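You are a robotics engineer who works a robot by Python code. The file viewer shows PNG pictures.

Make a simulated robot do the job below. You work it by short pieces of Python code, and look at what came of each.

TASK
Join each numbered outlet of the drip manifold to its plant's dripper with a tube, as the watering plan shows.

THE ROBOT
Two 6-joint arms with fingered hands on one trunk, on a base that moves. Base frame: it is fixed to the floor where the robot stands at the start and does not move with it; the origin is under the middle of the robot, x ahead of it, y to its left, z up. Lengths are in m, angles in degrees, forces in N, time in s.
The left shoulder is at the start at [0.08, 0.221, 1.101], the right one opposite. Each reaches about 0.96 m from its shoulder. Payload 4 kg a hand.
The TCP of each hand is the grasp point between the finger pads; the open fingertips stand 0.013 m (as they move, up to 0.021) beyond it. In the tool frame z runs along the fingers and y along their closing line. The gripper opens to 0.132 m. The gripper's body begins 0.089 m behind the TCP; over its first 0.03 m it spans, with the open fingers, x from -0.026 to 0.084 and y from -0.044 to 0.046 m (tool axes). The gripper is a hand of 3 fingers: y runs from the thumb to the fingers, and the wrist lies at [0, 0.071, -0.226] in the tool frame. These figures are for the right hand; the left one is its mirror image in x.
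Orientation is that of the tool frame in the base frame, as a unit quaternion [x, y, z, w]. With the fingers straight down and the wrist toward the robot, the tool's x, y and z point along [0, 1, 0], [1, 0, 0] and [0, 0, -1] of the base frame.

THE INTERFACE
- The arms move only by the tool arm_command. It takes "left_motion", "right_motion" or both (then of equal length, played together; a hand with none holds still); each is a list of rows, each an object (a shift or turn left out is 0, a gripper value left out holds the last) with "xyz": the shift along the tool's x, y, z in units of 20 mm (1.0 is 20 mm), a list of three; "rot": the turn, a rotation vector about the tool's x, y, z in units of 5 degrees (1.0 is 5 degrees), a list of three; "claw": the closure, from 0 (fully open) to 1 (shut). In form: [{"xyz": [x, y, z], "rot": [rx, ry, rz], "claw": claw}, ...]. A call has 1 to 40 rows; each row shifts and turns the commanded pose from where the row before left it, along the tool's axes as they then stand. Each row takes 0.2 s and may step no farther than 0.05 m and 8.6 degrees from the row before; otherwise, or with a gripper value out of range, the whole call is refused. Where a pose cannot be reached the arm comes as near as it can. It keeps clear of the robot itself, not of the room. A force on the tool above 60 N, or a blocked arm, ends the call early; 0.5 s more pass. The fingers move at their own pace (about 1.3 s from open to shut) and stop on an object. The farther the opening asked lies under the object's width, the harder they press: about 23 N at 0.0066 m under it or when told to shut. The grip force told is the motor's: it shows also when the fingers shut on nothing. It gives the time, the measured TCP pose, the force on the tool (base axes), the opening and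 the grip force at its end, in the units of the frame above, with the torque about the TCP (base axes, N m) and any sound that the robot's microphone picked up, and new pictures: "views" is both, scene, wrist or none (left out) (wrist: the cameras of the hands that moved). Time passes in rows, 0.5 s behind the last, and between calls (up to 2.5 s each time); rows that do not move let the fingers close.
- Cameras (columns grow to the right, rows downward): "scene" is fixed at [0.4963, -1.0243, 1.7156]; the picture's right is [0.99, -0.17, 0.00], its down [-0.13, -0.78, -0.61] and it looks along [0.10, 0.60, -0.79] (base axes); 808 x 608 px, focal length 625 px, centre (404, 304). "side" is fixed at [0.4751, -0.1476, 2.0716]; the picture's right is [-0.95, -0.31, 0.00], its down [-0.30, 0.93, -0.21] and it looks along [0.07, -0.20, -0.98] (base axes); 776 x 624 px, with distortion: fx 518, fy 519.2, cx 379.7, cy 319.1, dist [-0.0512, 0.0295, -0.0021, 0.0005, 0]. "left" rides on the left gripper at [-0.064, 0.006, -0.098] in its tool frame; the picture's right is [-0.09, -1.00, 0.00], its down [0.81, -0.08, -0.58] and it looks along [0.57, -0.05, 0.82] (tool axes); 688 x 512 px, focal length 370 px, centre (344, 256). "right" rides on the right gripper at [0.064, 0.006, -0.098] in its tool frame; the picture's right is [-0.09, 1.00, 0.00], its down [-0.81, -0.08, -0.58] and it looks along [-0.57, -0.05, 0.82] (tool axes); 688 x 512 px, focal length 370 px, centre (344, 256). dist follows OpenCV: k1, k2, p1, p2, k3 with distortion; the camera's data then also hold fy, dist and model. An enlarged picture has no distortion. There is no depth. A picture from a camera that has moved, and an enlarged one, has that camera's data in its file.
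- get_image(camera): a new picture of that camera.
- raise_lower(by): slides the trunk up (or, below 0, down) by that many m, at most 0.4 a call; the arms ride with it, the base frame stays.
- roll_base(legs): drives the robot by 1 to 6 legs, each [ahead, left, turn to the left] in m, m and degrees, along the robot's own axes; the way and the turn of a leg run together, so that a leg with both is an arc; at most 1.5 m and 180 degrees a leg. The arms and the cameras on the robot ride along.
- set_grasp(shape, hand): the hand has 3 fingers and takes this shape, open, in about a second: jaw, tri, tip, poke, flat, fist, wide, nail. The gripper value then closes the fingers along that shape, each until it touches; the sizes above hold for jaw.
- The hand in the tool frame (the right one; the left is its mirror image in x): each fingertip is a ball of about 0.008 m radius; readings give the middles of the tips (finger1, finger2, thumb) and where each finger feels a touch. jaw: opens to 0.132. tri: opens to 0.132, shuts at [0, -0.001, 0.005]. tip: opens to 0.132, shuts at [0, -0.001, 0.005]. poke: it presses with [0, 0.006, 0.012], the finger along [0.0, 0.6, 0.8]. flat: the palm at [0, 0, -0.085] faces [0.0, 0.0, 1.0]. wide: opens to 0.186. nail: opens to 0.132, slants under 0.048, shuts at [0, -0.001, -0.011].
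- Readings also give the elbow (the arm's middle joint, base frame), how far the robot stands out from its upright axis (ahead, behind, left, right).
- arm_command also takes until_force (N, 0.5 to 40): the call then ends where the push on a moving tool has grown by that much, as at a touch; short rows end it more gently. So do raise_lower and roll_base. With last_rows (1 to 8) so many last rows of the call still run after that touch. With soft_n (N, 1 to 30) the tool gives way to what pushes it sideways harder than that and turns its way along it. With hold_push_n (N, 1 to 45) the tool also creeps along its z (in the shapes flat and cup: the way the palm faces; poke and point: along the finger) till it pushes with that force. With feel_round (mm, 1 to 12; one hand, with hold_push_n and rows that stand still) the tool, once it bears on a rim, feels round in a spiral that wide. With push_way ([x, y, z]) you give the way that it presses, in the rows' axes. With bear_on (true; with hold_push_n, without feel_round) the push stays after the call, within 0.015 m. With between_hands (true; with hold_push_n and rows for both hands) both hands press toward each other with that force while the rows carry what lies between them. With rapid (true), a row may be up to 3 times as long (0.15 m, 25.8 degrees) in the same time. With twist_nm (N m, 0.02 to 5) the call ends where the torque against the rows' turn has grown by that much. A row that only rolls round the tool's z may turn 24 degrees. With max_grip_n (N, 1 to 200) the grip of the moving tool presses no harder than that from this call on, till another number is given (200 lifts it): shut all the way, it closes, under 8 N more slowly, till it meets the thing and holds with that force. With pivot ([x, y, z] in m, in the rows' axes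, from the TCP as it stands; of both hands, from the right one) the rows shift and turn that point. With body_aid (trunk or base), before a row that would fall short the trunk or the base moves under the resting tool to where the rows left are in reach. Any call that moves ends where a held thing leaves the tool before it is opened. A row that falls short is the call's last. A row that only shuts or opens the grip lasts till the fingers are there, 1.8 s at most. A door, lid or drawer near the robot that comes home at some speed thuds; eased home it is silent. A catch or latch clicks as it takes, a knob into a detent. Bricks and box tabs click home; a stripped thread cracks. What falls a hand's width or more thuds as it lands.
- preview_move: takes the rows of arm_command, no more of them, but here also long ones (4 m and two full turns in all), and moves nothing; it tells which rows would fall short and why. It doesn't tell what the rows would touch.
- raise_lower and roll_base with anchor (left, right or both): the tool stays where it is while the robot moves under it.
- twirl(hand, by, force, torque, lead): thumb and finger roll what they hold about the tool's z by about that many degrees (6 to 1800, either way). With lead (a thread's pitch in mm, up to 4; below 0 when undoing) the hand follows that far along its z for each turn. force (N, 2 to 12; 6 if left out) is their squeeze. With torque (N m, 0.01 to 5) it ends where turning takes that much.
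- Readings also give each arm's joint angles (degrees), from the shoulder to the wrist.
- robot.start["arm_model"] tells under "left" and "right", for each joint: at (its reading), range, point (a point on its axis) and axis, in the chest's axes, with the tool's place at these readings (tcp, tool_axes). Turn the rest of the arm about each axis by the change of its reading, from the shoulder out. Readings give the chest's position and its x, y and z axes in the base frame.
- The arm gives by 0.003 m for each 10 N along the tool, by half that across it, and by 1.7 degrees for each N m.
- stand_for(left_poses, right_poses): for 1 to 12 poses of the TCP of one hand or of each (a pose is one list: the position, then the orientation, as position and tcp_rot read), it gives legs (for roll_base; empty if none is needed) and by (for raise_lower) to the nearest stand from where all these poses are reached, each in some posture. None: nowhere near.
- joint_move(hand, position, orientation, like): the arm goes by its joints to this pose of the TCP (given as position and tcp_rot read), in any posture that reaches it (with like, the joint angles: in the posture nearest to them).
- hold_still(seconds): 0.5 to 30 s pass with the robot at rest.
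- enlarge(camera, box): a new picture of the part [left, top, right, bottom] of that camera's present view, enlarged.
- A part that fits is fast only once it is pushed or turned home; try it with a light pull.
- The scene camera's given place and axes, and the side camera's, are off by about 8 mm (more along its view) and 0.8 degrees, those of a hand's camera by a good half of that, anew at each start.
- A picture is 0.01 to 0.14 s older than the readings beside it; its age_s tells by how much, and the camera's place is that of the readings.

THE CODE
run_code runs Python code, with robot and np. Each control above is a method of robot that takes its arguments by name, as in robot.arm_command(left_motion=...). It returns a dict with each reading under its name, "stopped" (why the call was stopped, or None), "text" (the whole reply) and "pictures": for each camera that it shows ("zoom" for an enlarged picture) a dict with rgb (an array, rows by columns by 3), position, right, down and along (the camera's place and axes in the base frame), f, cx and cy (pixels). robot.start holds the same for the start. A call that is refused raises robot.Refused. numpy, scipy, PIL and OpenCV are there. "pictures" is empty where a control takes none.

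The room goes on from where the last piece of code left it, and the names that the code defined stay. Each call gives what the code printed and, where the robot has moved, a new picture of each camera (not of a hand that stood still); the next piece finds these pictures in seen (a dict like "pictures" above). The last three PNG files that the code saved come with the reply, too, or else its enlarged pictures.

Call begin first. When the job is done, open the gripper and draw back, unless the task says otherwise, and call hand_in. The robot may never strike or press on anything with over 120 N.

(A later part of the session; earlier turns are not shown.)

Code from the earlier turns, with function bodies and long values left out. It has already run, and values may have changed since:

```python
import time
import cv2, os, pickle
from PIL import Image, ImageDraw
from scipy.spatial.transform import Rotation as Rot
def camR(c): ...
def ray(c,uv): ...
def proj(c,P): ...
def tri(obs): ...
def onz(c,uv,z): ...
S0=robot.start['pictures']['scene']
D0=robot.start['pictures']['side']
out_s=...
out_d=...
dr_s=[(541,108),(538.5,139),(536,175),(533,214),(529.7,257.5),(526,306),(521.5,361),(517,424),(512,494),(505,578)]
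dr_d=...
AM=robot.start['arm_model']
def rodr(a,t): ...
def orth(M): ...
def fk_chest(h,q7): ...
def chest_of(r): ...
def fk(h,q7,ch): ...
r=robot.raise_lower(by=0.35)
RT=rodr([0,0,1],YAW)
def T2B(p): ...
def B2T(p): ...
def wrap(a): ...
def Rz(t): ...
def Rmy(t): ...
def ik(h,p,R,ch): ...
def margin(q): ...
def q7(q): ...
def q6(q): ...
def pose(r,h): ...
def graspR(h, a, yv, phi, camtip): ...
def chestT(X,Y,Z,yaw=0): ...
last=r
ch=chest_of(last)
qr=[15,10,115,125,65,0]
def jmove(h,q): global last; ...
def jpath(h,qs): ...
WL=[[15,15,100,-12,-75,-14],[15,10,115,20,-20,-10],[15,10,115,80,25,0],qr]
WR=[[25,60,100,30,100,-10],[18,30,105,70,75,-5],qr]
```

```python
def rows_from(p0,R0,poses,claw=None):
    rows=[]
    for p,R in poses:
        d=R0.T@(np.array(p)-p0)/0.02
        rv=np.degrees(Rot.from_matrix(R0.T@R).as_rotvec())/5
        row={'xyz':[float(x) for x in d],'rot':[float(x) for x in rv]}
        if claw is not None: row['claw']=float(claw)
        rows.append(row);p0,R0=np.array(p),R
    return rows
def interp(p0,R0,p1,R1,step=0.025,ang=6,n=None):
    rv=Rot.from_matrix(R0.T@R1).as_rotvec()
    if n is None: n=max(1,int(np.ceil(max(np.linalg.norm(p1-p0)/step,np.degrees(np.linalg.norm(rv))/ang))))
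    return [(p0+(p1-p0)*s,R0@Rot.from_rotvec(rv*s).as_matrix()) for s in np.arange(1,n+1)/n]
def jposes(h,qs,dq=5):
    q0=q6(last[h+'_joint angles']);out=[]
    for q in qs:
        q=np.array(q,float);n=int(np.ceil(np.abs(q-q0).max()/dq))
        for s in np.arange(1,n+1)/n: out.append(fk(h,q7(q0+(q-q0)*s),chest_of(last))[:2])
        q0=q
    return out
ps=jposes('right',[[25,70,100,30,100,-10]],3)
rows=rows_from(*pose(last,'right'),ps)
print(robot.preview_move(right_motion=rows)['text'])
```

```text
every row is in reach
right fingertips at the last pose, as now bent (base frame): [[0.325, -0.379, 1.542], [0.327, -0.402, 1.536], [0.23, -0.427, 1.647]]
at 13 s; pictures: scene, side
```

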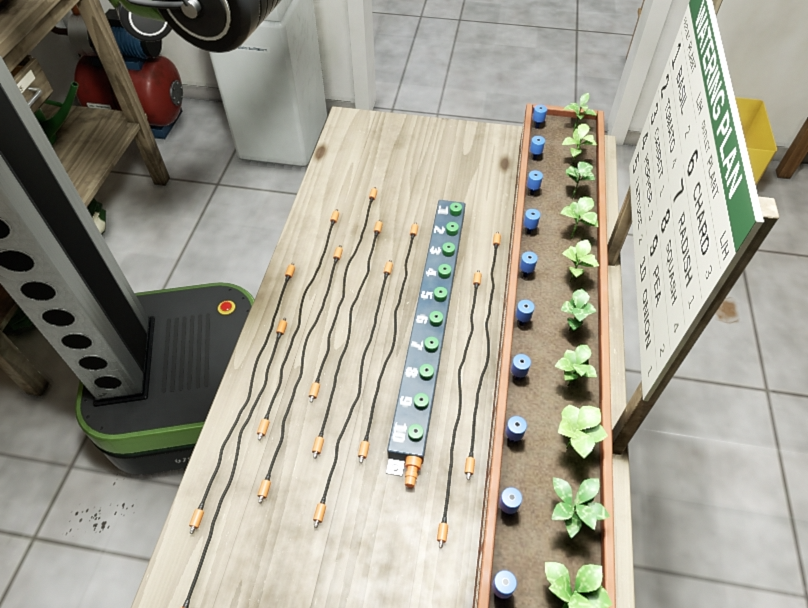

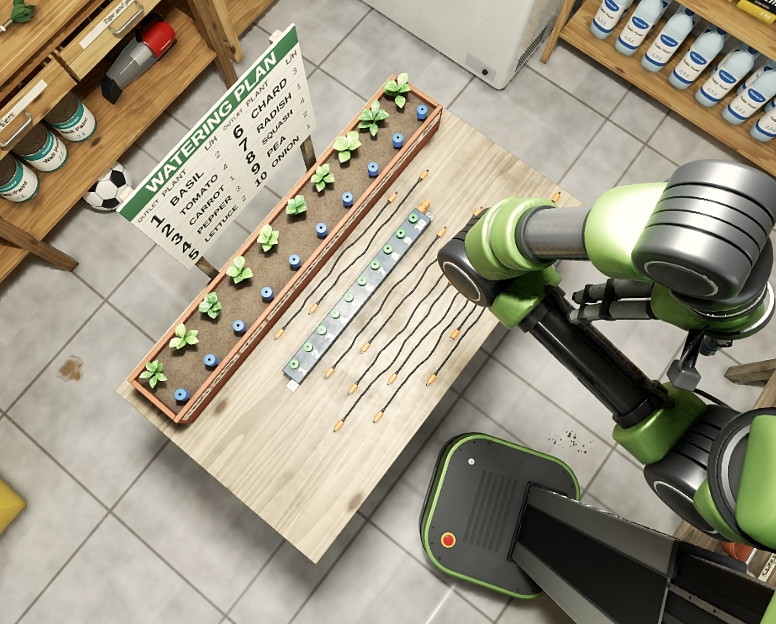

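```python
last=robot.arm_command(right_motion=rows);print(last['stopped'],last['right_joint angles'])
for q in ([18,30,105,70,75,-5],qr):
    rows=rows_from(*pose(last,'right'),jposes('right',[q],3))
    t=robot.preview_move(right_motion=rows)['text'];print(t)
    if 'every row' not in t: break
    last=robot.arm_command(right_motion=rows);print(last['stopped'],last['right_joint angles'])
print(last['text'])
```

```text
None [25.1, 70.5, 0.0, 100.2, 29.9, 99.8, -10.2]
every row is in reach
right fingertips at the last pose, as now bent (base frame): [[0.357, -0.506, 1.355], [0.368, -0.519, 1.338], [0.426, -0.598, 1.45]]
None [18.2, 29.7, 0.0, 106.1, 70.2, 74.6, -5.6]
every row is in reach
right fingertips at the last pose, as now bent (base frame): [[0.439, -0.509, 1.12], [0.454, -0.499, 1.104], [0.564, -0.568, 1.177]]
None [14.7, 9.9, 0.0, 115.8, 125.1, 65.7, -0.2]
time: 25.1
left_position: [0.5047, 0.5353, 1.1466]
left_tcp_rot: [0.813, -0.377, -0.238, -0.376]
left_force: [0.2, -0.1, 0.4]
left_wrist_torque: [0.01, -0.04, 0.01]
left_finger_gap: 0.1319
left_finger_force: 0.2
left_shape: jaw
left_fingertips: [[-0.0117, 0.0749, 0.0048], [0.0122, 0.0742, 0.0058], [0.0001, -0.0754, 0.0037]]
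left_joint angles: [15.2, 10.0, 0.0, 115.6, 125.3, 65.1, -0.3]
left_elbow: [0.1791, 0.2481, 1.0864]
right_position: [0.5045, -0.5308, 1.1468]
right_tcp_rot: [-0.377, 0.813, -0.376, -0.236]
right_force: [-0.2, 0.3, 0.8]
right_wrist_torque: [-0.01, 0.02, 0.0]
right_finger_gap: 0.1318
right_finger_force: 0.1
right_shape: jaw
right_fingertips: [[0.012, 0.0743, 0.0049], [-0.0125, 0.0734, 0.0053], [0.0005, -0.0746, 0.004]]
right_joint angles: [14.7, 9.9, 0.0, 115.8, 125.1, 65.7, -0.2]
right_elbow: [0.1812, -0.2448, 1.0858]
right joints allow a turn about the tool's z of: [100.0, -60.0]
trunk travel left (down, up): [-0.703, 0.137]
robot x, y, heading: [0.0006, -0.0004, 0.1]
stands out: [0.577, 0.29, 0.585, 0.581]
chest position: [0.0023, -0.0002, 1.4477]
chest axes: [[1.0, 0.0, -0.0023], [0.0, 1.0, 0.0], [0.0023, 0.0, 1.0]]
at 25 s; pictures: scene, right, side
```

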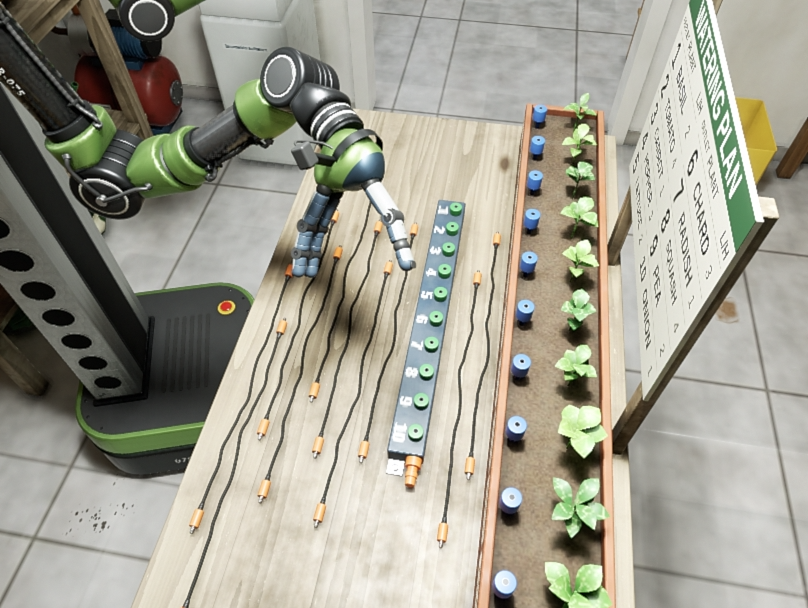

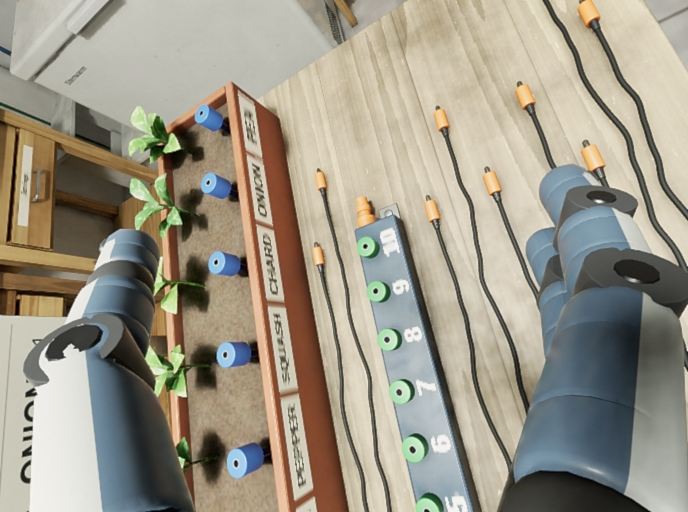

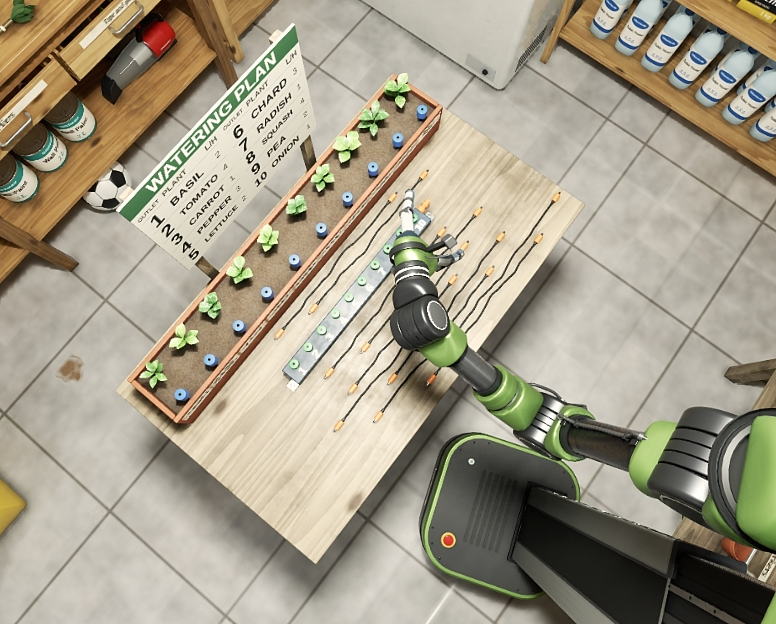

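```python
def grid(imgs,cols,name,w=None):
    ims=[Image.fromarray(np.asarray(i).astype(np.uint8)) for i in imgs]
    if w: ims=[i.resize((w,int(i.height*w/i.width)),Image.LANCZOS) for i in ims]
    W=max(i.width for i in ims);H=max(i.height for i in ims)
    G=Image.new('RGB',(W*cols,H*((len(ims)+cols-1)//cols)))
    for k,i in enumerate(ims): G.paste(i,((k%cols)*W,(k//cols)*H))
    G.save(name)
def zoom(cam,box): return robot.enlarge(camera=cam,box=[int(round(b)) for b in box])['pictures']['zoom']
def snap(cam): return robot.get_image(camera=cam)['pictures'][cam]
ims=[]
for sh in ('jaw','tri','tip','nail'):
    last=robot.set_grasp(shape=sh,hand='right')
    for c in (0.5,0.7,0.8,0.9,1.0):
        last=robot.arm_command(right_motion=[{'claw':c}])
        print(sh,c,last['right_finger_gap'],last['right_fingertips'])
        if c==0.9:
            ims.append(snap('right')['rgb']);ims.append(zoom('scene',[270,130,450,310])['rgb'])
grid(ims,4,'shapes.png',w=480)
```

```text
jaw 0.5 0.0651 [[0.0119, 0.0395, 0.0053], [-0.0114, 0.0399, 0.0051], [0.0004, -0.0418, 0.0045]]
jaw 0.7 0.036 [[0.0127, 0.0255, 0.005], [-0.0121, 0.0259, 0.0052], [-0.0005, -0.0269, 0.0044]]
jaw 0.8 0.026 [[0.0123, 0.0199, 0.005], [-0.0125, 0.0202, 0.005], [-0.0001, -0.0206, 0.004]]
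jaw 0.9 0.0132 [[0.0122, 0.0137, 0.0055], [-0.0119, 0.0132, 0.0046], [-0.0005, -0.0143, 0.0039]]
jaw 1.0 0.0002 [[0.0121, 0.0014, 0.0043], [-0.0132, 0.002, 0.0034], [0.0006, -0.0018, 0.0009]]
tri 0.5 0.0653 [[0.0123, 0.0408, 0.0051], [-0.0121, 0.0399, 0.0053], [-0.0001, -0.0421, 0.0041]]
tri 0.7 0.0396 [[0.0124, 0.0269, 0.0054], [-0.0124, 0.0264, 0.0058], [-0.0007, -0.0274, 0.0037]]
tri 0.8 0.0248 [[0.0124, 0.0198, 0.0042], [-0.012, 0.0186, 0.0057], [0.0001, -0.0187, 0.0028]]
tri 0.9 0.0127 [[0.0121, 0.0137, 0.0057], [-0.0116, 0.0141, 0.0052], [0.0001, -0.0148, 0.0033]]
tri 1.0 0.0 [[0.012, 0.004, 0.004], [-0.0119, 0.0036, 0.0036], [-0.0003, -0.002, 0.0029]]
tip 0.5 0.0656 [[0.0117, 0.0412, 0.0046], [-0.0121, 0.0398, 0.0056], [0.0003, -0.042, 0.0041]]
tip 0.7 0.0392 [[0.0127, 0.0267, 0.0049], [-0.0122, 0.0271, 0.0048], [0.0005, -0.0287, 0.0037]]
tip 0.8 0.0255 [[0.0126, 0.0187, 0.0051], [-0.0121, 0.0195, 0.0043], [-0.0002, -0.0201, 0.0037]]
tip 0.9 0.0131 [[0.0112, 0.013, 0.0047], [-0.0121, 0.0122, 0.004], [0.0, -0.0135, 0.0029]]
tip 1.0 0.0001 [[0.0123, 0.0038, 0.0034], [-0.0123, 0.0041, 0.0041], [0.0003, -0.0011, 0.0029]]
nail 0.5 0.0667 [[0.0124, 0.0402, 0.0022], [-0.0122, 0.0401, 0.002], [0.0003, -0.0406, 0.001]]
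nail 0.7 0.0397 [[0.0126, 0.0274, -0.0116], [-0.0121, 0.0276, -0.0111], [-0.0002, -0.0281, -0.0118]]
nail 0.8 0.0252 [[0.0125, 0.02, -0.0101], [-0.0112, 0.0207, -0.0108], [0.0005, -0.0198, -0.0134]]
nail 0.9 0.0127 [[0.0119, 0.0138, -0.0107], [-0.0122, 0.0151, -0.0109], [-0.0001, -0.0136, -0.0129]]
nail 1.0 0.0 [[0.0114, 0.0019, -0.0136], [-0.0113, 0.0019, -0.0132], [-0.0006, -0.0028, -0.0143]]
at 56 s; pictures: scene, right, side, shapes.png
```

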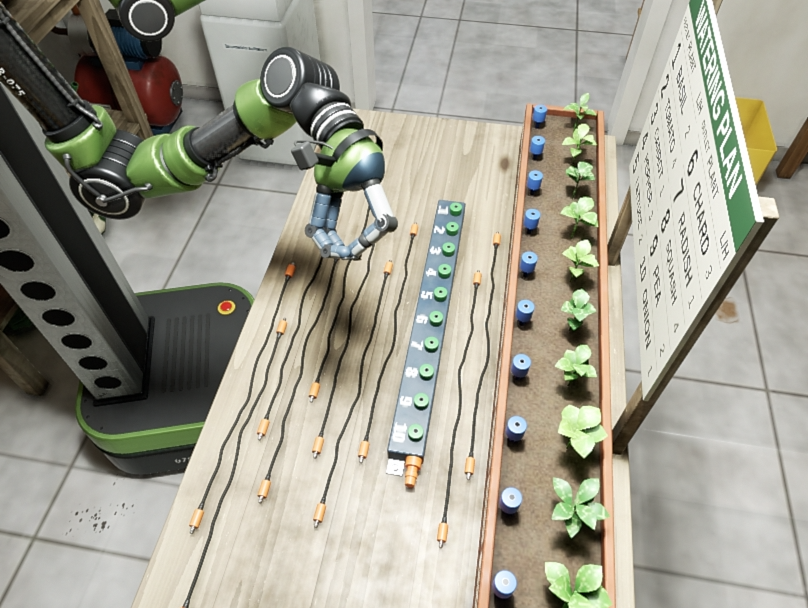

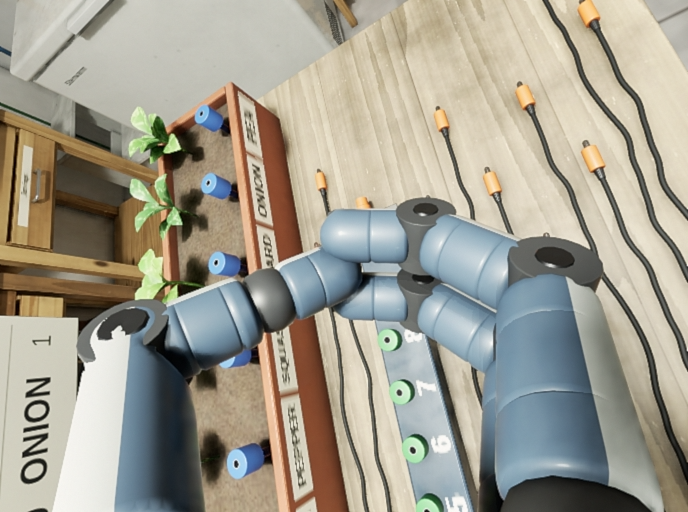

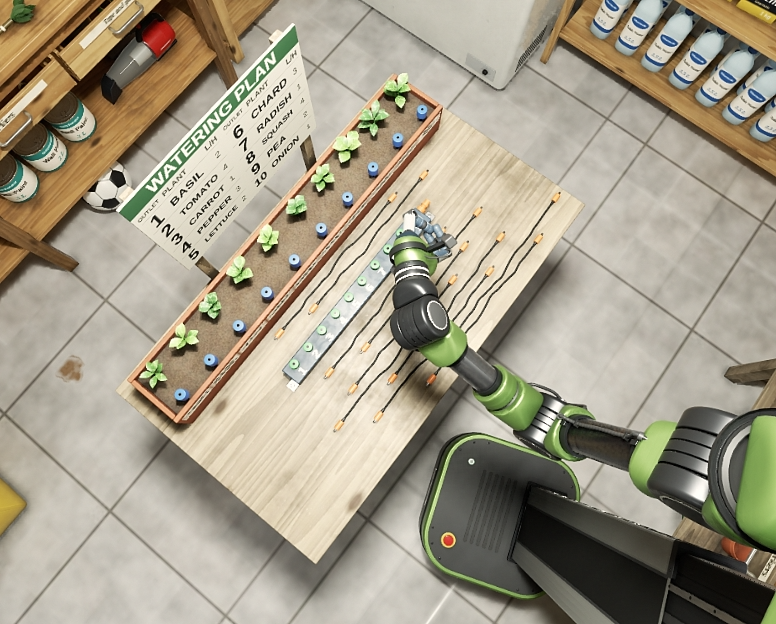

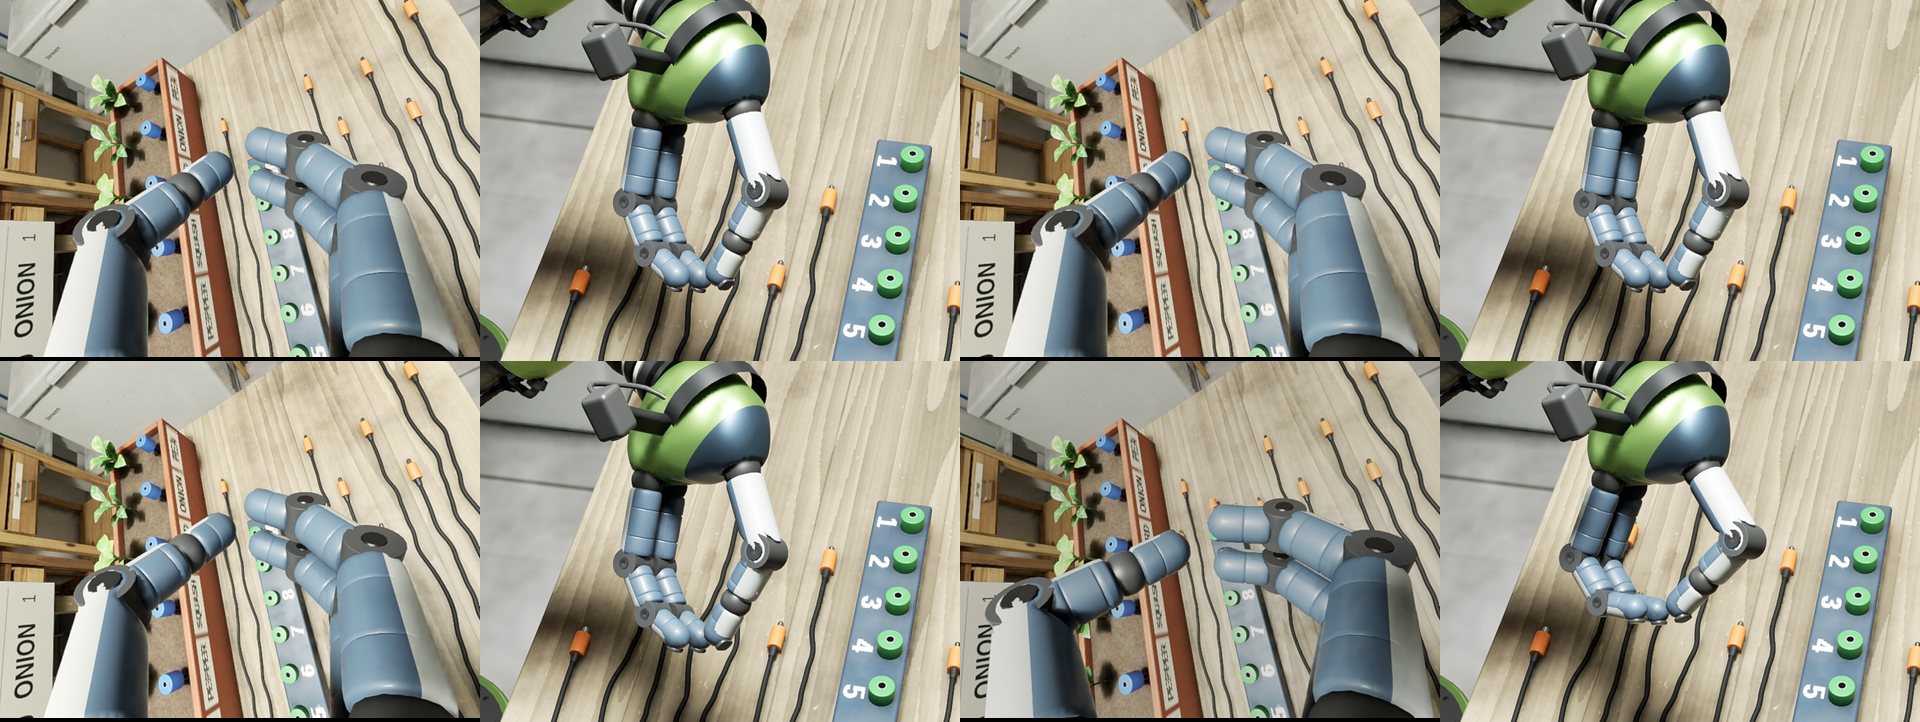

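```python
last=robot.set_grasp(shape='jaw',hand='right')
tgt=T2B([-0.61,0,0]);print(tgt)
last=robot.roll_base(legs=[[0,0,-19.7]]);print(last['stopped'],last['robot x, y, heading'])
x,y,hd=last['robot x, y, heading'];d=Rz(np.radians(hd)).T@(tgt-np.array([x,y,0]))
last=robot.roll_base(legs=[[float(d[0]),float(d[1]),0]]);print(last['text'])
```

```text
[ 0.0659 -0.2294  0.    ]
None [0.0022, -0.0002, -20.2]
time: 62.9
left_position: [0.7185, 0.1013, 1.1477]
left_tcp_rot: [0.734, -0.514, -0.166, -0.413]
left_force: [0.0, 0.0, -0.2]
left_wrist_torque: [-0.01, -0.03, 0.0]
left_finger_gap: 0.1319
left_finger_force: 0.0
left_shape: jaw
left_fingertips: [[-0.0117, 0.0749, 0.0048], [0.0122, 0.0742, 0.0058], [0.0001, -0.0754, 0.0037]]
left_joint angles: [15.2, 10.0, 0.0, 115.6, 125.3, 65.1, -0.3]
left_elbow: [0.3123, -0.0582, 1.0857]
right_position: [0.3485, -0.9014, 1.1481]
right_tcp_rot: [-0.228, 0.867, -0.328, -0.3]
right_force: [0.4, 0.0, 0.2]
right_wrist_torque: [0.02, 0.03, -0.01]
right_finger_gap: 0.132
right_finger_force: 0.0
right_shape: jaw
right_fingertips: [[0.0109, 0.0736, 0.0064], [-0.0112, 0.0741, 0.0057], [-0.0007, -0.0752, 0.004]]
right_joint angles: [14.7, 9.9, 0.0, 115.8, 125.1, 65.7, -0.2]
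right_elbow: [0.1403, -0.5235, 1.0834]
trunk travel left (down, up): [-0.701, 0.139]
robot x, y, heading: [0.0601, -0.2271, -20.4]
stands out: [0.577, 0.29, 0.585, 0.58]
chest position: [0.0631, -0.2287, 1.4475]
chest axes: [[0.9378, -0.3471, -0.0018], [0.3471, 0.9378, -0.0005], [0.0019, -0.0002, 1.0]]
at 63 s; pictures: scene, right, left, side
```

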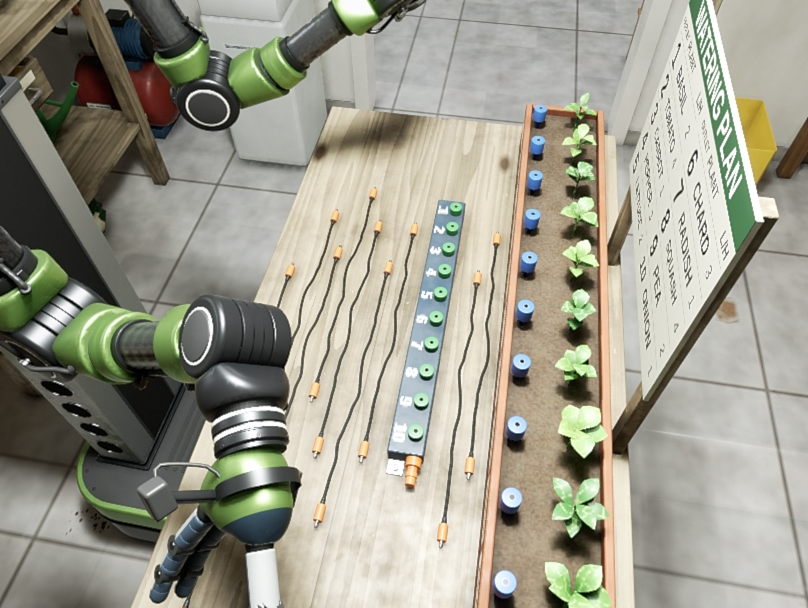

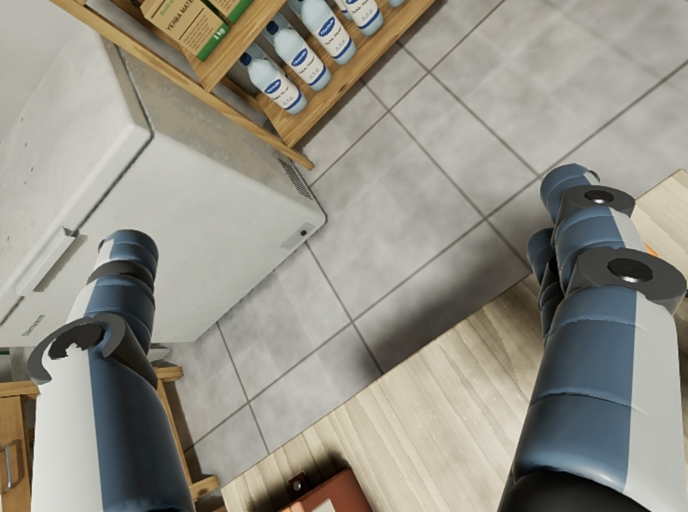

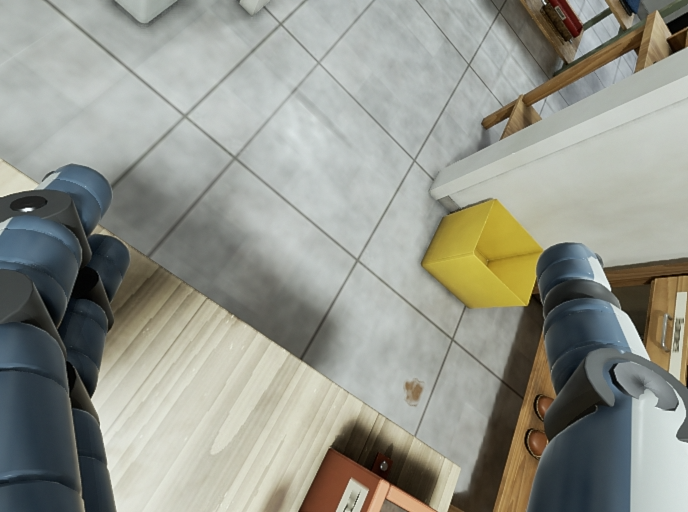

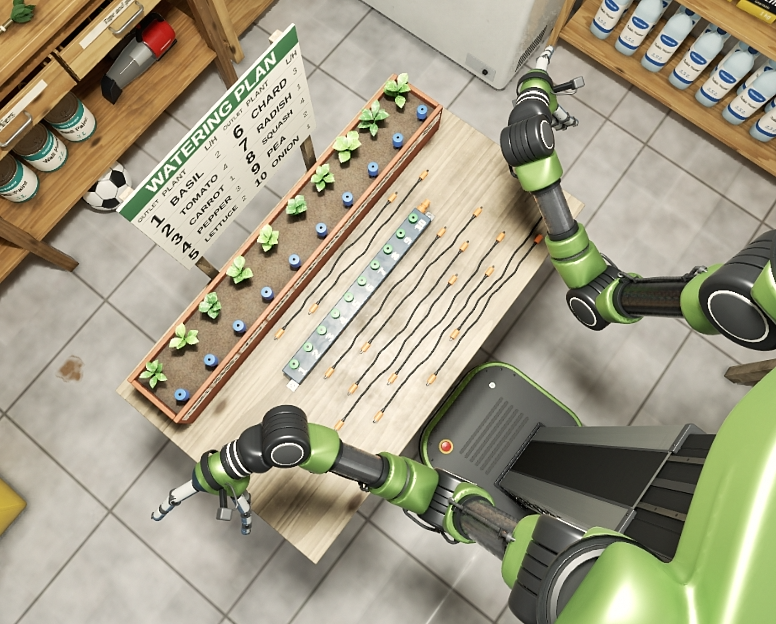

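```python
ZT=0.88
BOX={'table':([-0.32,-0.54,0.5],[0.32,0.54,ZT]),'manif':([-0.04,-0.28,0.5],[0.016,0.26,0.922]),
     'planter':([0.09,-0.47,0.5],[0.26,0.47,0.975]),'drip':([0.113,-0.43,0.5],[0.139,0.43,1.003]),'plants':([0.165,-0.46,0.5],[0.27,0.46,1.06]),'board':([0.27,-0.28,0.5],[0.34,0.28,1.5])}
def boxd(p,b):
    d=np.maximum(np.array(b[0])-p,p-np.array(b[1]));return float(np.linalg.norm(np.maximum(d,0))+min(d.max(),0))
def spheres(h,q,ch):
    p,R,pts,ax=fk(h,q7(q),ch);s=1 if h=='right' else -1
    L=[('elbow',pts[2],0.075),('fore1',pts[3],0.055),('fore2',(pts[3]+pts[4])/2,0.045),('wrist',pts[4],0.055),('wristA',pts[4]+0.03*ax[4],0.052),('wristB',pts[4]-0.03*ax[4],0.052),
       ('flange',pts[5],0.042),('palm',p+R@[0,0,-0.118],0.04),('cam',p+R@[s*0.068,0.006,-0.105],0.022),('knF',p+R@[0,0.05,-0.045],0.024),('knT',p+R@[0,-0.05,-0.045],0.016)]
    return L
def clear(h,q,ch):
    best=(9,None,None)
    for n,c,rad in spheres(h,q,ch):
        t=B2T(c)
        for k,b in BOX.items():
            d=boxd(t,b)-rad
            if d<best[0]: best=(round(d,3),n,k)
    return best
def track(h,poses,q0=None,ch=None):
    ch=ch or chest_of(last);q=q6(last[h+'_joint angles']) if q0 is None else np.array(q0);qs=[]
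    for p,R in poses:
        s=ik(h,p,R,ch)
        if not s: return None
        s=[q+wrap(x-q) for x in s]
        q=min(s,key=lambda x:np.abs(x-q).sum());qs.append(q)
    return np.array(qs)
def TP(p,R): return T2B(p),RT@R
def curT(h):
    p,R=pose(last,h);return B2T(p),RT.T@R
def plan(h,wps,step=0.025,ang=6):
    p,R=pose(last,h);out=[]
    for pt,Rt in wps:
        p1,R1=TP(pt,Rt);out+=interp(p,R,p1,R1,step,ang);p,R=p1,R1
    return out
class Bad(Exception): pass
def check(h,poses,minc=0.005,minm=2,verbose=False):
    qs=track(h,poses)
    if qs is None: raise Bad('out of reach')
    m=min(margin(q) for q in qs);c=min(clear(h,q,chest_of(last)) for q in qs)
    dq=np.abs(np.diff(np.vstack([q6(last[h+'_joint angles']),qs]),axis=0)).max()
    if verbose or m<minm or c[0]<minc or dq>30: print(h,'margin',round(m),'clear',c,'dq',round(dq),'end',np.round(qs[-1]))
    if m<minm or c[0]<minc or dq>30: raise Bad('check failed')
    return qs
def run(h,poses,claw=None,prev=True,**kw):
    global last
    rows=rows_from(*pose(last,h),poses,claw)
    for i in range(0,len(rows),40):
        rr=rows[i:i+40]
        if prev:
            t=robot.preview_move(**{h+'_motion':rr})['text']
            if 'every row' not in t: raise Bad(t)
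        last=robot.arm_command(**{h+'_motion':rr},**kw)
        if last['stopped']:
            print('STOPPED',last['stopped']);break
    return last
def go(h,*wps,step=0.025,ang=6,claw=None,minc=0.005,verbose=False,**kw):
    poses=plan(h,wps,step,ang);check(h,poses,minc,verbose=verbose)
    return run(h,poses,claw,**kw)
def errT(h,p,R):
    p0,R0=curT(h);return np.round((p0-p)*1000,1),np.round(np.degrees(Rot.from_matrix(R0@R.T).as_rotvec()),2)
def hv(a): return np.array([np.cos(np.radians(a)),np.sin(np.radians(a)),0])
CAMT={'right':np.array([0.064,0.006,-0.098]),'left':np.array([-0.064,0.006,-0.098])}
def B2pose(h,yaw,phi):
    # plug lying, tip toward yaw (mirrored for left), camera on tip side
    s=1 if h=='right' else -1
    return graspR(h,hv(s*yaw),[0,0,-1],phi,1)
VIEWS=[]
def view(h):
    global last
    rr=robot.get_image(camera=h);c=rr['pictures'][h]
    VIEWS.append((h,c,pose(last,h)));return c
for h,s in (('right',1),('left',-1)):
    for pt,yaw,phi in (([-0.02,-0.33*s,1.12],-90,35),):
        go(h,(pt,B2pose(h,yaw,phi)),verbose=True);print(errT(h,np.array(pt),B2pose(h,yaw,phi)))
        view(h)
```

```text
right margin 12 clear (0.15, 'knT', 'plants') dq 3 end [ -3.  20. 111. 152.  86. -20.]
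(array([ 0.8, -0.6, -2.3]), array([-0.05, -0.12, -0.25]))
left margin 12 clear (0.15, 'knT', 'plants') dq 3 end [ -2.  19. 112. 152.  86. -20.]
(array([ 0.6,  1.2, -1.3]), array([-0.1 , -0.03,  0.14]))
at 68 s; pictures: scene, right, left, side
```

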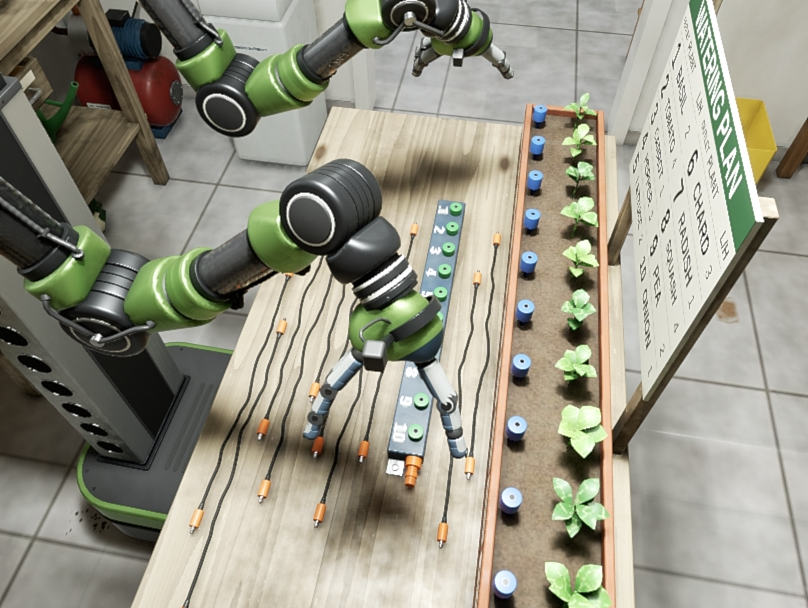

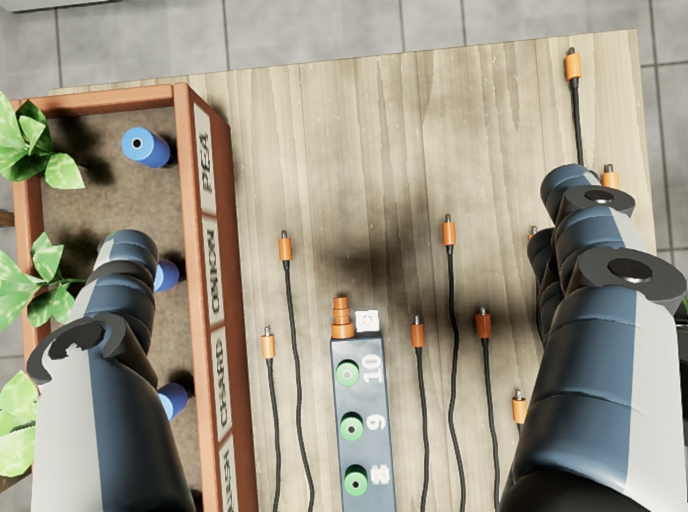

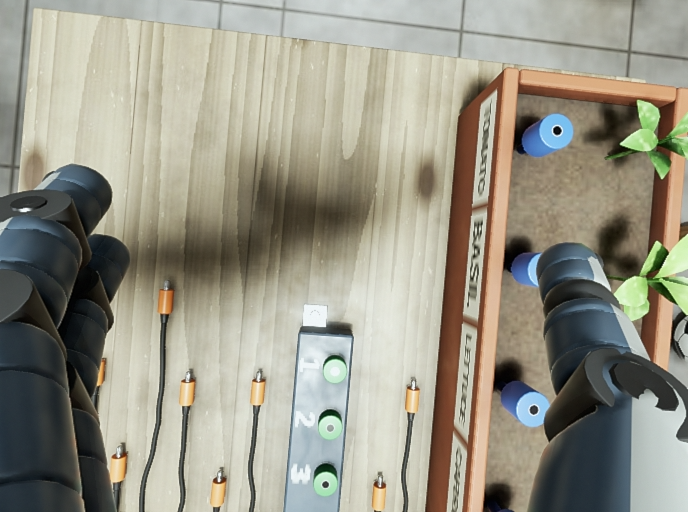

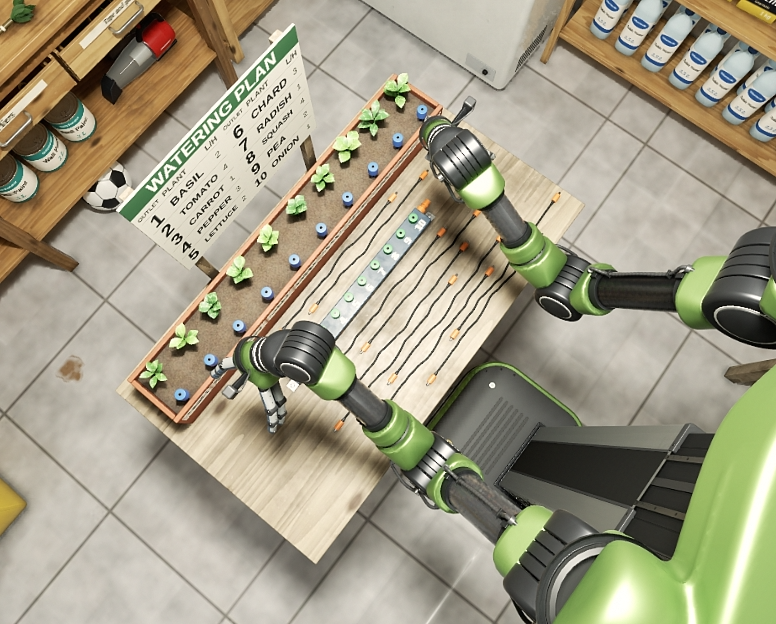

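```python
from scipy import ndimage as ndi
SOCK={}
for i in range(10):
    SOCK['O%d'%(i+1)]=tri([(S0,out_s[i]),(D0,out_d[i])])[0]
    SOCK['D%d'%(i+1)]=tri([(S0,dr_s[i]),(D0,dr_d[i])])[0]
SIZE={'scene':(808,608),'side':(776,624),'left':(688,512),'right':(688,512)}
def zoom_at(cam,uv,mag=6):
    W,H=SIZE[cam];w,hh=W/mag,H/mag
    l=min(max(uv[0]-w/2,0),W-w);t=min(max(uv[1]-hh/2,0),H-hh)
    return zoom(cam,[l,t,l+w,t+hh])
def colmask(rgb,kind):
    hsv=cv2.cvtColor(np.asarray(rgb,np.uint8),cv2.COLOR_RGB2HSV);H,S,V=[hsv[...,i].astype(int) for i in range(3)]
    if kind=='O': return (H>45)&(H<85)&(S>45)&(V>50)
    if kind=='D': return (H>95)&(H<120)&(S>60)&(V>110)
    if kind=='P': return (H>3)&(H<22)&(S>115)&(V>70)
def find_hole(z,kind,P,tol):
    dist=np.linalg.norm(P-z['position']);pxm=z['f']/dist
    m=ndi.binary_opening(colmask(z['rgb'],kind),iterations=1)
    holes=ndi.binary_fill_holes(m)&~m
    lab,n=ndi.label(holes);best=None;uv0=proj(z,P)
    cosv=abs((P-z['position'])[2])/dist
    for i in range(1,n+1):
        ys,xs=np.nonzero(lab==i);a=len(xs)
        rad=np.sqrt(a/np.pi/max(cosv,0.2))/pxm
        if not 0.0028<rad<0.006: continue
        c=np.array([xs.mean(),ys.mean()]);cov=np.cov(xs,ys)
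        if a/(4*np.pi*np.sqrt(np.linalg.det(cov)))<0.96: continue
        e=np.linalg.norm(c-uv0)/pxm
        if e<tol and (best is None or e<best[0]): best=(e,c+0.5,rad)
    return best
OBS=[]
def observe(cam,tol=0.024,names=None,corr=None):
    c=snap(cam);W,H=SIZE[cam];got=[]
    for k,P in SOCK.items():
        if names and k not in names: continue
        if (P-c['position'])@c['along']<0.03: continue
        cc=corr(cam,c) if corr else c
        uv=proj(cc,P)
        if not(15<uv[0]<W-15 and 15<uv[1]<H-15): continue
        dist=np.linalg.norm(P-c['position']);mag=min(6,max(2,dist/0.07))
        z=zoom_at(cam,uv,mag)
        b=find_hole(corr(cam,z) if corr else z,k[0],P,tol)
        if b is None: continue
        xy=np.array([(b[1][0]-z['cx'])/z['f'],(b[1][1]-z['cy'])/z['f']])
        OBS.append(dict(cam=cam,k=k,xy=xy,pos=np.array(z['position']),R=orth(camR(z)),rad=b[2],t=last['time'],tcp=pose(last,cam) if cam in AM else None))
        got.append((k,round(b[0]*1000,1),round(b[2]*1000,1)))
    print(cam,got)
t0=time.time()
for cam in ('right','left','scene','side'): observe(cam)
print(time.time()-t0)
```

```text
right [('O8', np.float64(8.3), np.float64(5.0)), ('D10', np.float64(14.3), np.float64(5.0))]
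left [('D1', np.float64(15.8), np.float64(4.9)), ('D3', np.float64(16.9), np.float64(5.1))]
scene [('O1', np.float64(13.3), np.float64(4.1)), ('D1', np.float64(18.0), np.float64(4.4)), ('O2', np.float64(12.8), np.float64(4.1)), ('D2', np.float64(17.1), np.float64(4.3)), ('O3', np.float64(12.3), np.float64(4.1)), ('D3', np.float64(16.1), np.float64(4.3)), ('O4', np.float64(11.5), np.float64(4.0)), ('D4', np.float64(15.1), np.float64(4.2)), ('O5', np.float64(11.2), np.float64(4.1)), ('D5', np.float64(13.9), np.float64(4.1)), ('D6', np.float64(14.1), np.float64(4.2)), ('D7', np.float64(10.7), np.float64(4.2))]
side [('D1', np.float64(12.6), np.float64(4.4)), ('D2', np.float64(12.2), np.float64(4.4)), ('D8', np.float64(13.0), np.float64(4.4)), ('D9', np.float64(14.3), np.float64(4.4)), ('O10', np.float64(13.0), np.float64(4.1)), ('D10', np.float64(18.9), np.float64(4.5))]
67.48087286949158
at 68 s; pictures: 125_zoom.png, 126_zoom.png, 127_zoom.png
```

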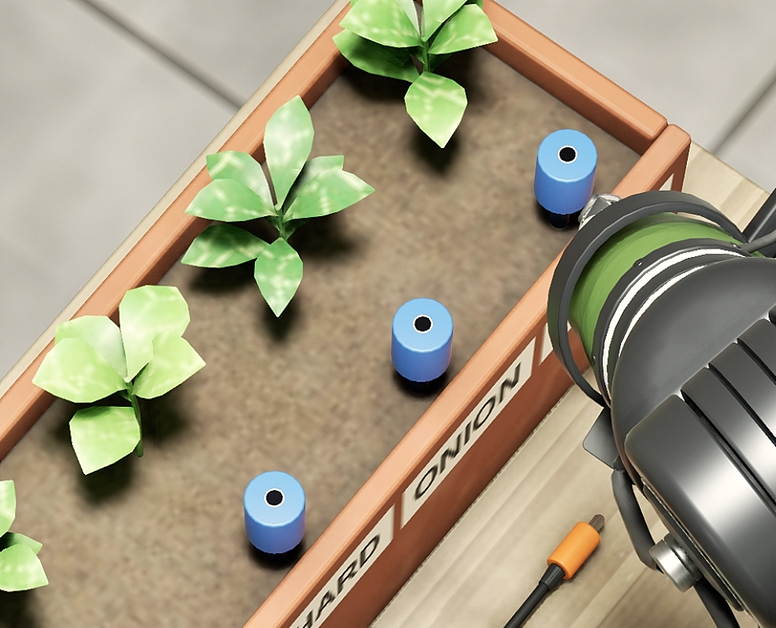

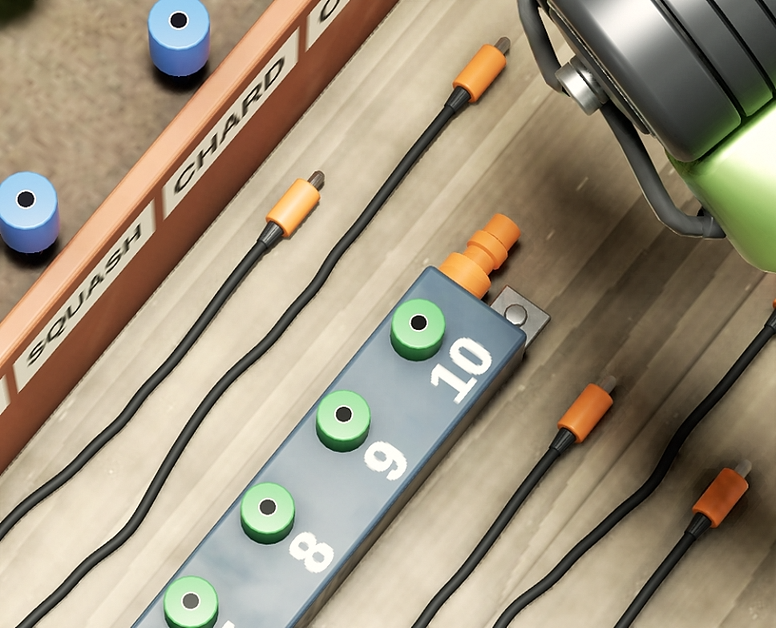

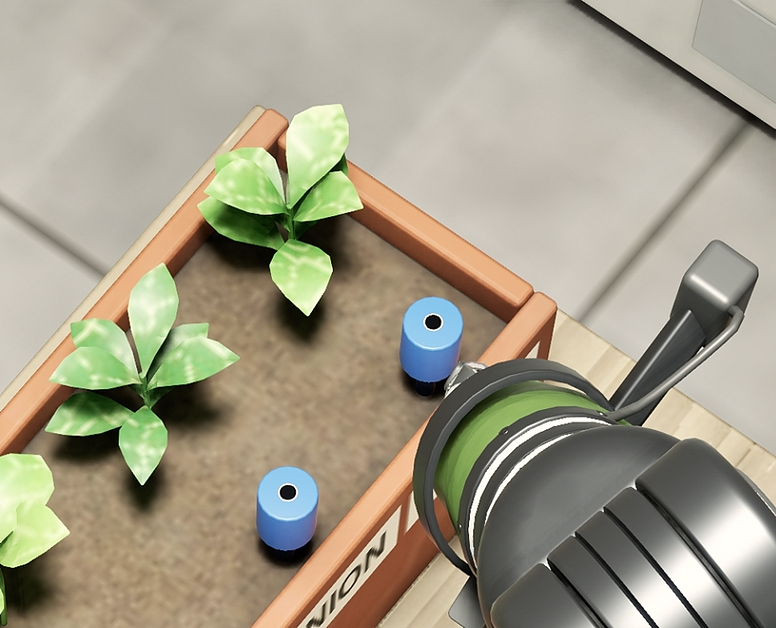

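```python
def rectify(z,P,half=0.03,res=0.0002):
    n=int(2*half/res)+1;g=(np.arange(n)-(n-1)/2)*res
    X,Y=np.meshgrid(g,g);W=P[None,None]+X[...,None]*np.array([1,0,0])+Y[...,None]*np.array([0,1,0])
    q=(W-z['position'])@camR(z).T
    u=(z['cx']+z['f']*q[...,0]/q[...,2]-0.5).astype(np.float32);v=(z['cy']+z['f']*q[...,1]/q[...,2]-0.5).astype(np.float32)
    return cv2.remap(np.asarray(z['rgb'],np.uint8),u,v,cv2.INTER_LINEAR),g
def find_hole(z,kind,P,tol):
    res=0.0002;im,g=rectify(z,P,tol+0.008,res)
    gray=cv2.cvtColor(im,cv2.COLOR_RGB2GRAY).astype(np.float32)
    best=None
    for r0 in (0.0031,0.0034,0.0037):
        t=(np.arange(61)-30)*res;rr=np.hypot(*np.meshgrid(t,t))
        T=cv2.GaussianBlur(np.where(rr<r0,0.0,np.where(rr<r0+0.0008,1.0,0.8)).astype(np.float32),(0,0),1.2)
        M=cv2.matchTemplate(gray,T,cv2.TM_CCOEFF_NORMED)
        _,mx,_,(x,y)=cv2.minMaxLoc(M)
        if best is None or mx>best[0]: best=(mx,x,y,M,r0)
    mx,x,y,M,r0=best
    if mx<0.8 or x in(0,M.shape[1]-1) or y in (0,M.shape[0]-1): return None
    dx=0.5*(M[y,x-1]-M[y,x+1])/(M[y,x-1]-2*mx+M[y,x+1]);dy=0.5*(M[y-1,x]-M[y+1,x])/(M[y-1,x]-2*mx+M[y+1,x])
    ring=im[y+30-40:y+30+41,x+30-40:x+30+41].reshape(-1,3).astype(float).mean(0) if min(x,y)>=10 else None
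    if ring is None: return None
    if kind=='O' and not(ring[1]>ring[0]+8 and ring[1]>ring[2]+3): return None
    if kind=='D' and not(ring[2]>ring[0]+15): return None
    off=np.array([g[0]+(x+30+dx)*res,g[0]+(y+30+dy)*res,0])
    return np.linalg.norm(off),proj(z,P+off),r0,mx
def observe(cam,tol=0.024,names=None,corr=None,magd=0.12):
    c=snap(cam);W,H=SIZE[cam];got=[];zs=[]
    for k,P in SOCK.items():
        if names and k not in names: continue
        if (P-c['position'])@c['along']<0.03: continue
        cc=corr(cam,c) if corr else c
        uv=proj(cc,P)
        if not(15<uv[0]<W-15 and 15<uv[1]<H-15): continue
        dist=np.linalg.norm(P-c['position']);mag=min(5,max(1.5,dist/magd))
        z=None
        for zz in zs:
            u=proj(corr(cam,zz) if corr else zz,P);mg=(tol+0.008)*zz['f']/dist;hh,ww=zz['rgb'].shape[:2]
            if mg<u[0]<ww-mg and mg<u[1]<hh-mg: z=zz
        if z is None: z=zoom_at(cam,uv,mag);zs.append(z)
        zc=corr(cam,z) if corr else z
        b=find_hole(zc,k[0],P,tol)
        if b is None: continue
        xy=np.array([(b[1][0]-z['cx'])/z['f'],(b[1][1]-z['cy'])/z['f']])
        OBS.append(dict(cam=cam,k=k,xy=xy,pos=np.array(z['position']),R=orth(camR(z)),rad=b[2],t=last['time'],tcp=pose(last,cam) if cam in AM else None))
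        got.append('%s %.1f %.1f %.2f'%(k,b[0]*1000,b[2]*1000,b[3]))
    print(cam,got)
OBS=[]
t0=time.time()
observe('right');observe('left');observe('scene');observe('side')
for h,s in (('right',1),('left',-1)):
    for pt,yaw,phi in (([0.05,-0.25*s,1.12],-75,20),([0.0,-0.12*s,1.08],-60,30),([0.05,-0.05*s,1.12],-45,45),([0.02,-0.2*s,1.10],-30,55),([-0.10,-0.2*s,1.06],-20,70),([-0.1,-0.40*s,1.12],-90,35)):
        try: go(h,(pt,B2pose(h,yaw,phi)),verbose=True)
        except Bad as e: print('skip',e);continue
        last=robot.hold_still(seconds=0.6)
        observe(h)
observe('scene');observe('side')
print(time.time()-t0,len(OBS))
```

```text
right ['O8 6.9 3.1 0.99', 'O9 4.7 3.1 0.99', 'D10 12.3 3.1 0.97']
left ['D1 13.1 3.1 0.94', 'O2 10.2 3.1 0.96', 'O3 10.4 3.1 0.99', 'D3 14.1 3.1 0.97']
scene ['O1 13.7 3.1 0.99', 'D1 18.9 3.1 0.98', 'O2 13.3 3.1 0.99', 'D2 17.3 3.1 0.99', 'O3 12.6 3.1 0.99', 'D3 17.0 3.1 0.99', 'O4 11.9 3.1 0.99', 'D4 16.0 3.1 0.99', 'O5 11.5 3.1 0.99', 'D5 14.6 3.1 0.99', 'D6 14.5 3.1 0.99', 'D7 13.9 3.1 0.99', 'D8 14.7 3.1 0.98', 'O9 13.2 3.1 0.99', 'D9 12.4 3.1 0.95', 'O10 11.8 3.1 0.98']
side ['D1 12.1 3.1 0.98', 'D2 12.2 3.1 0.98', 'D3 12.5 3.1 0.98', 'O4 15.2 3.1 0.87', 'D4 12.8 3.1 0.98', 'O5 15.9 3.1 0.92', 'D5 13.5 3.1 0.97', 'O6 13.7 3.1 0.95', 'D6 12.7 3.1 0.97', 'O7 12.1 3.4 0.97', 'D7 12.7 3.1 0.98', 'O8 11.9 3.1 0.97', 'D8 13.3 3.1 0.98', 'O9 11.7 3.4 0.97', 'D9 13.8 3.1 0.99', 'O10 13.0 3.1 0.98', 'D10 17.6 3.1 0.98']
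right margin -9 clear (0.109, 'knT', 'plants') dq 4 end [ -4.  29. 101. 173.  87. -22.]
skip check failed
right margin 1 clear (0.126, 'knT', 'drip') dq 2 end [-22.  18. 108. 163.  80. -24.]
skip check failed
right margin 5 clear (0.121, 'knT', 'plants') dq 3 end [-30.  23. 101. 159.  71. -37.]
right ['O3 3.7 3.1 0.99', 'O4 2.6 3.1 0.98', 'O5 2.1 3.1 0.88', 'D5 7.0 3.1 0.96', 'O6 1.3 3.1 0.81', 'D6 8.4 3.1 0.96', 'D7 12.7 3.1 0.96', 'O8 8.3 3.1 0.98', 'O9 11.8 3.1 0.98', 'O10 13.6 3.1 0.98']
right margin -24 clear (0.126, 'knT', 'plants') dq 7 end [ -9.   3. 120. 188.  59. -73.]
skip check failed
right margin -44 clear (0.135, 'knT', 'plants') dq 18 end [  -8.  -25.  129.  208.   32. -105.]
skip check failed
right margin 4 clear (0.128, 'knT', 'plants') dq 3 end [  7.  10. 125. 160.  87. -29.]
right ['O10 6.9 3.1 0.99', 'D10 13.2 3.1 0.98']
left margin -9 clear (0.108, 'knT', 'plants') dq 4 end [ -2.  28. 103. 173.  87. -22.]
skip check failed
left margin 1 clear (0.125, 'knT', 'drip') dq 2 end [-21.  17. 109. 163.  80. -24.]
skip check failed
left margin 5 clear (0.121, 'knT', 'plants') dq 3 end [-28.  22. 102. 159.  71. -36.]
left ['O1 9.3 3.1 0.99', 'O2 10.0 3.1 0.99', 'O3 10.7 3.1 0.99', 'O4 11.7 3.1 0.95', 'D4 12.0 3.1 0.98', 'D5 12.6 3.1 0.99', 'D6 12.4 3.1 0.99', 'O7 9.8 3.1 0.98', 'O8 10.3 3.1 0.92']
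left margin -24 clear (0.125, 'knT', 'plants') dq 7 end [ -7.   2. 121. 188.  59. -73.]
skip check failed
left margin -45 clear (0.133, 'knT', 'plants') dq 19 end [  -6.  -26.  129.  209.   32. -106.]
skip check failed
left margin 4 clear (0.127, 'knT', 'plants') dq 3 end [  9.  10. 126. 160.  88. -29.]
left ['O1 15.8 3.1 0.98']
scene ['O1 13.7 3.1 0.99', 'D1 18.9 3.1 0.98', 'O2 13.3 3.1 0.99', 'D2 17.3 3.1 0.99', 'O3 12.6 3.1 0.99', 'D3 17.0 3.1 0.99', 'O4 11.9 3.1 0.99', 'D4 16.0 3.1 0.99', 'O5 11.5 3.1 0.99', 'D5 14.6 3.1 0.99', 'O6 13.4 3.1 0.99', 'D6 14.5 3.1 0.99', 'O7 13.7 3.1 0.99', 'D7 13.9 3.1 0.99', 'O8 13.4 3.1 0.99', 'D8 14.7 3.1 0.98', 'O9 13.2 3.1 0.99', 'D9 12.4 3.1 0.95', 'O10 11.8 3.1 0.98']
side ['O1 12.9 3.1 0.97', 'D1 12.1 3.1 0.98', 'O2 13.5 3.1 0.96', 'D2 12.2 3.1 0.98', 'O3 14.3 3.1 0.91', 'D3 12.5 3.1 0.98', 'O4 15.2 3.1 0.87', 'D4 12.8 3.1 0.98', 'O5 15.9 3.1 0.92', 'D5 13.5 3.1 0.97', 'O6 13.7 3.1 0.96', 'D6 12.7 3.1 0.97', 'O7 12.1 3.4 0.97', 'D7 12.7 3.1 0.98', 'O8 11.9 3.1 0.97', 'D8 13.3 3.1 0.98', 'O9 11.7 3.4 0.97', 'D9 13.8 3.1 0.99', 'O10 13.0 3.1 0.98', 'D10 17.6 3.1 0.98']
105.8186206817627 101
at 85 s; pictures: scene, right, left, side, 220_zoom.png, 221_zoom.png, 222_zoom.png
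```

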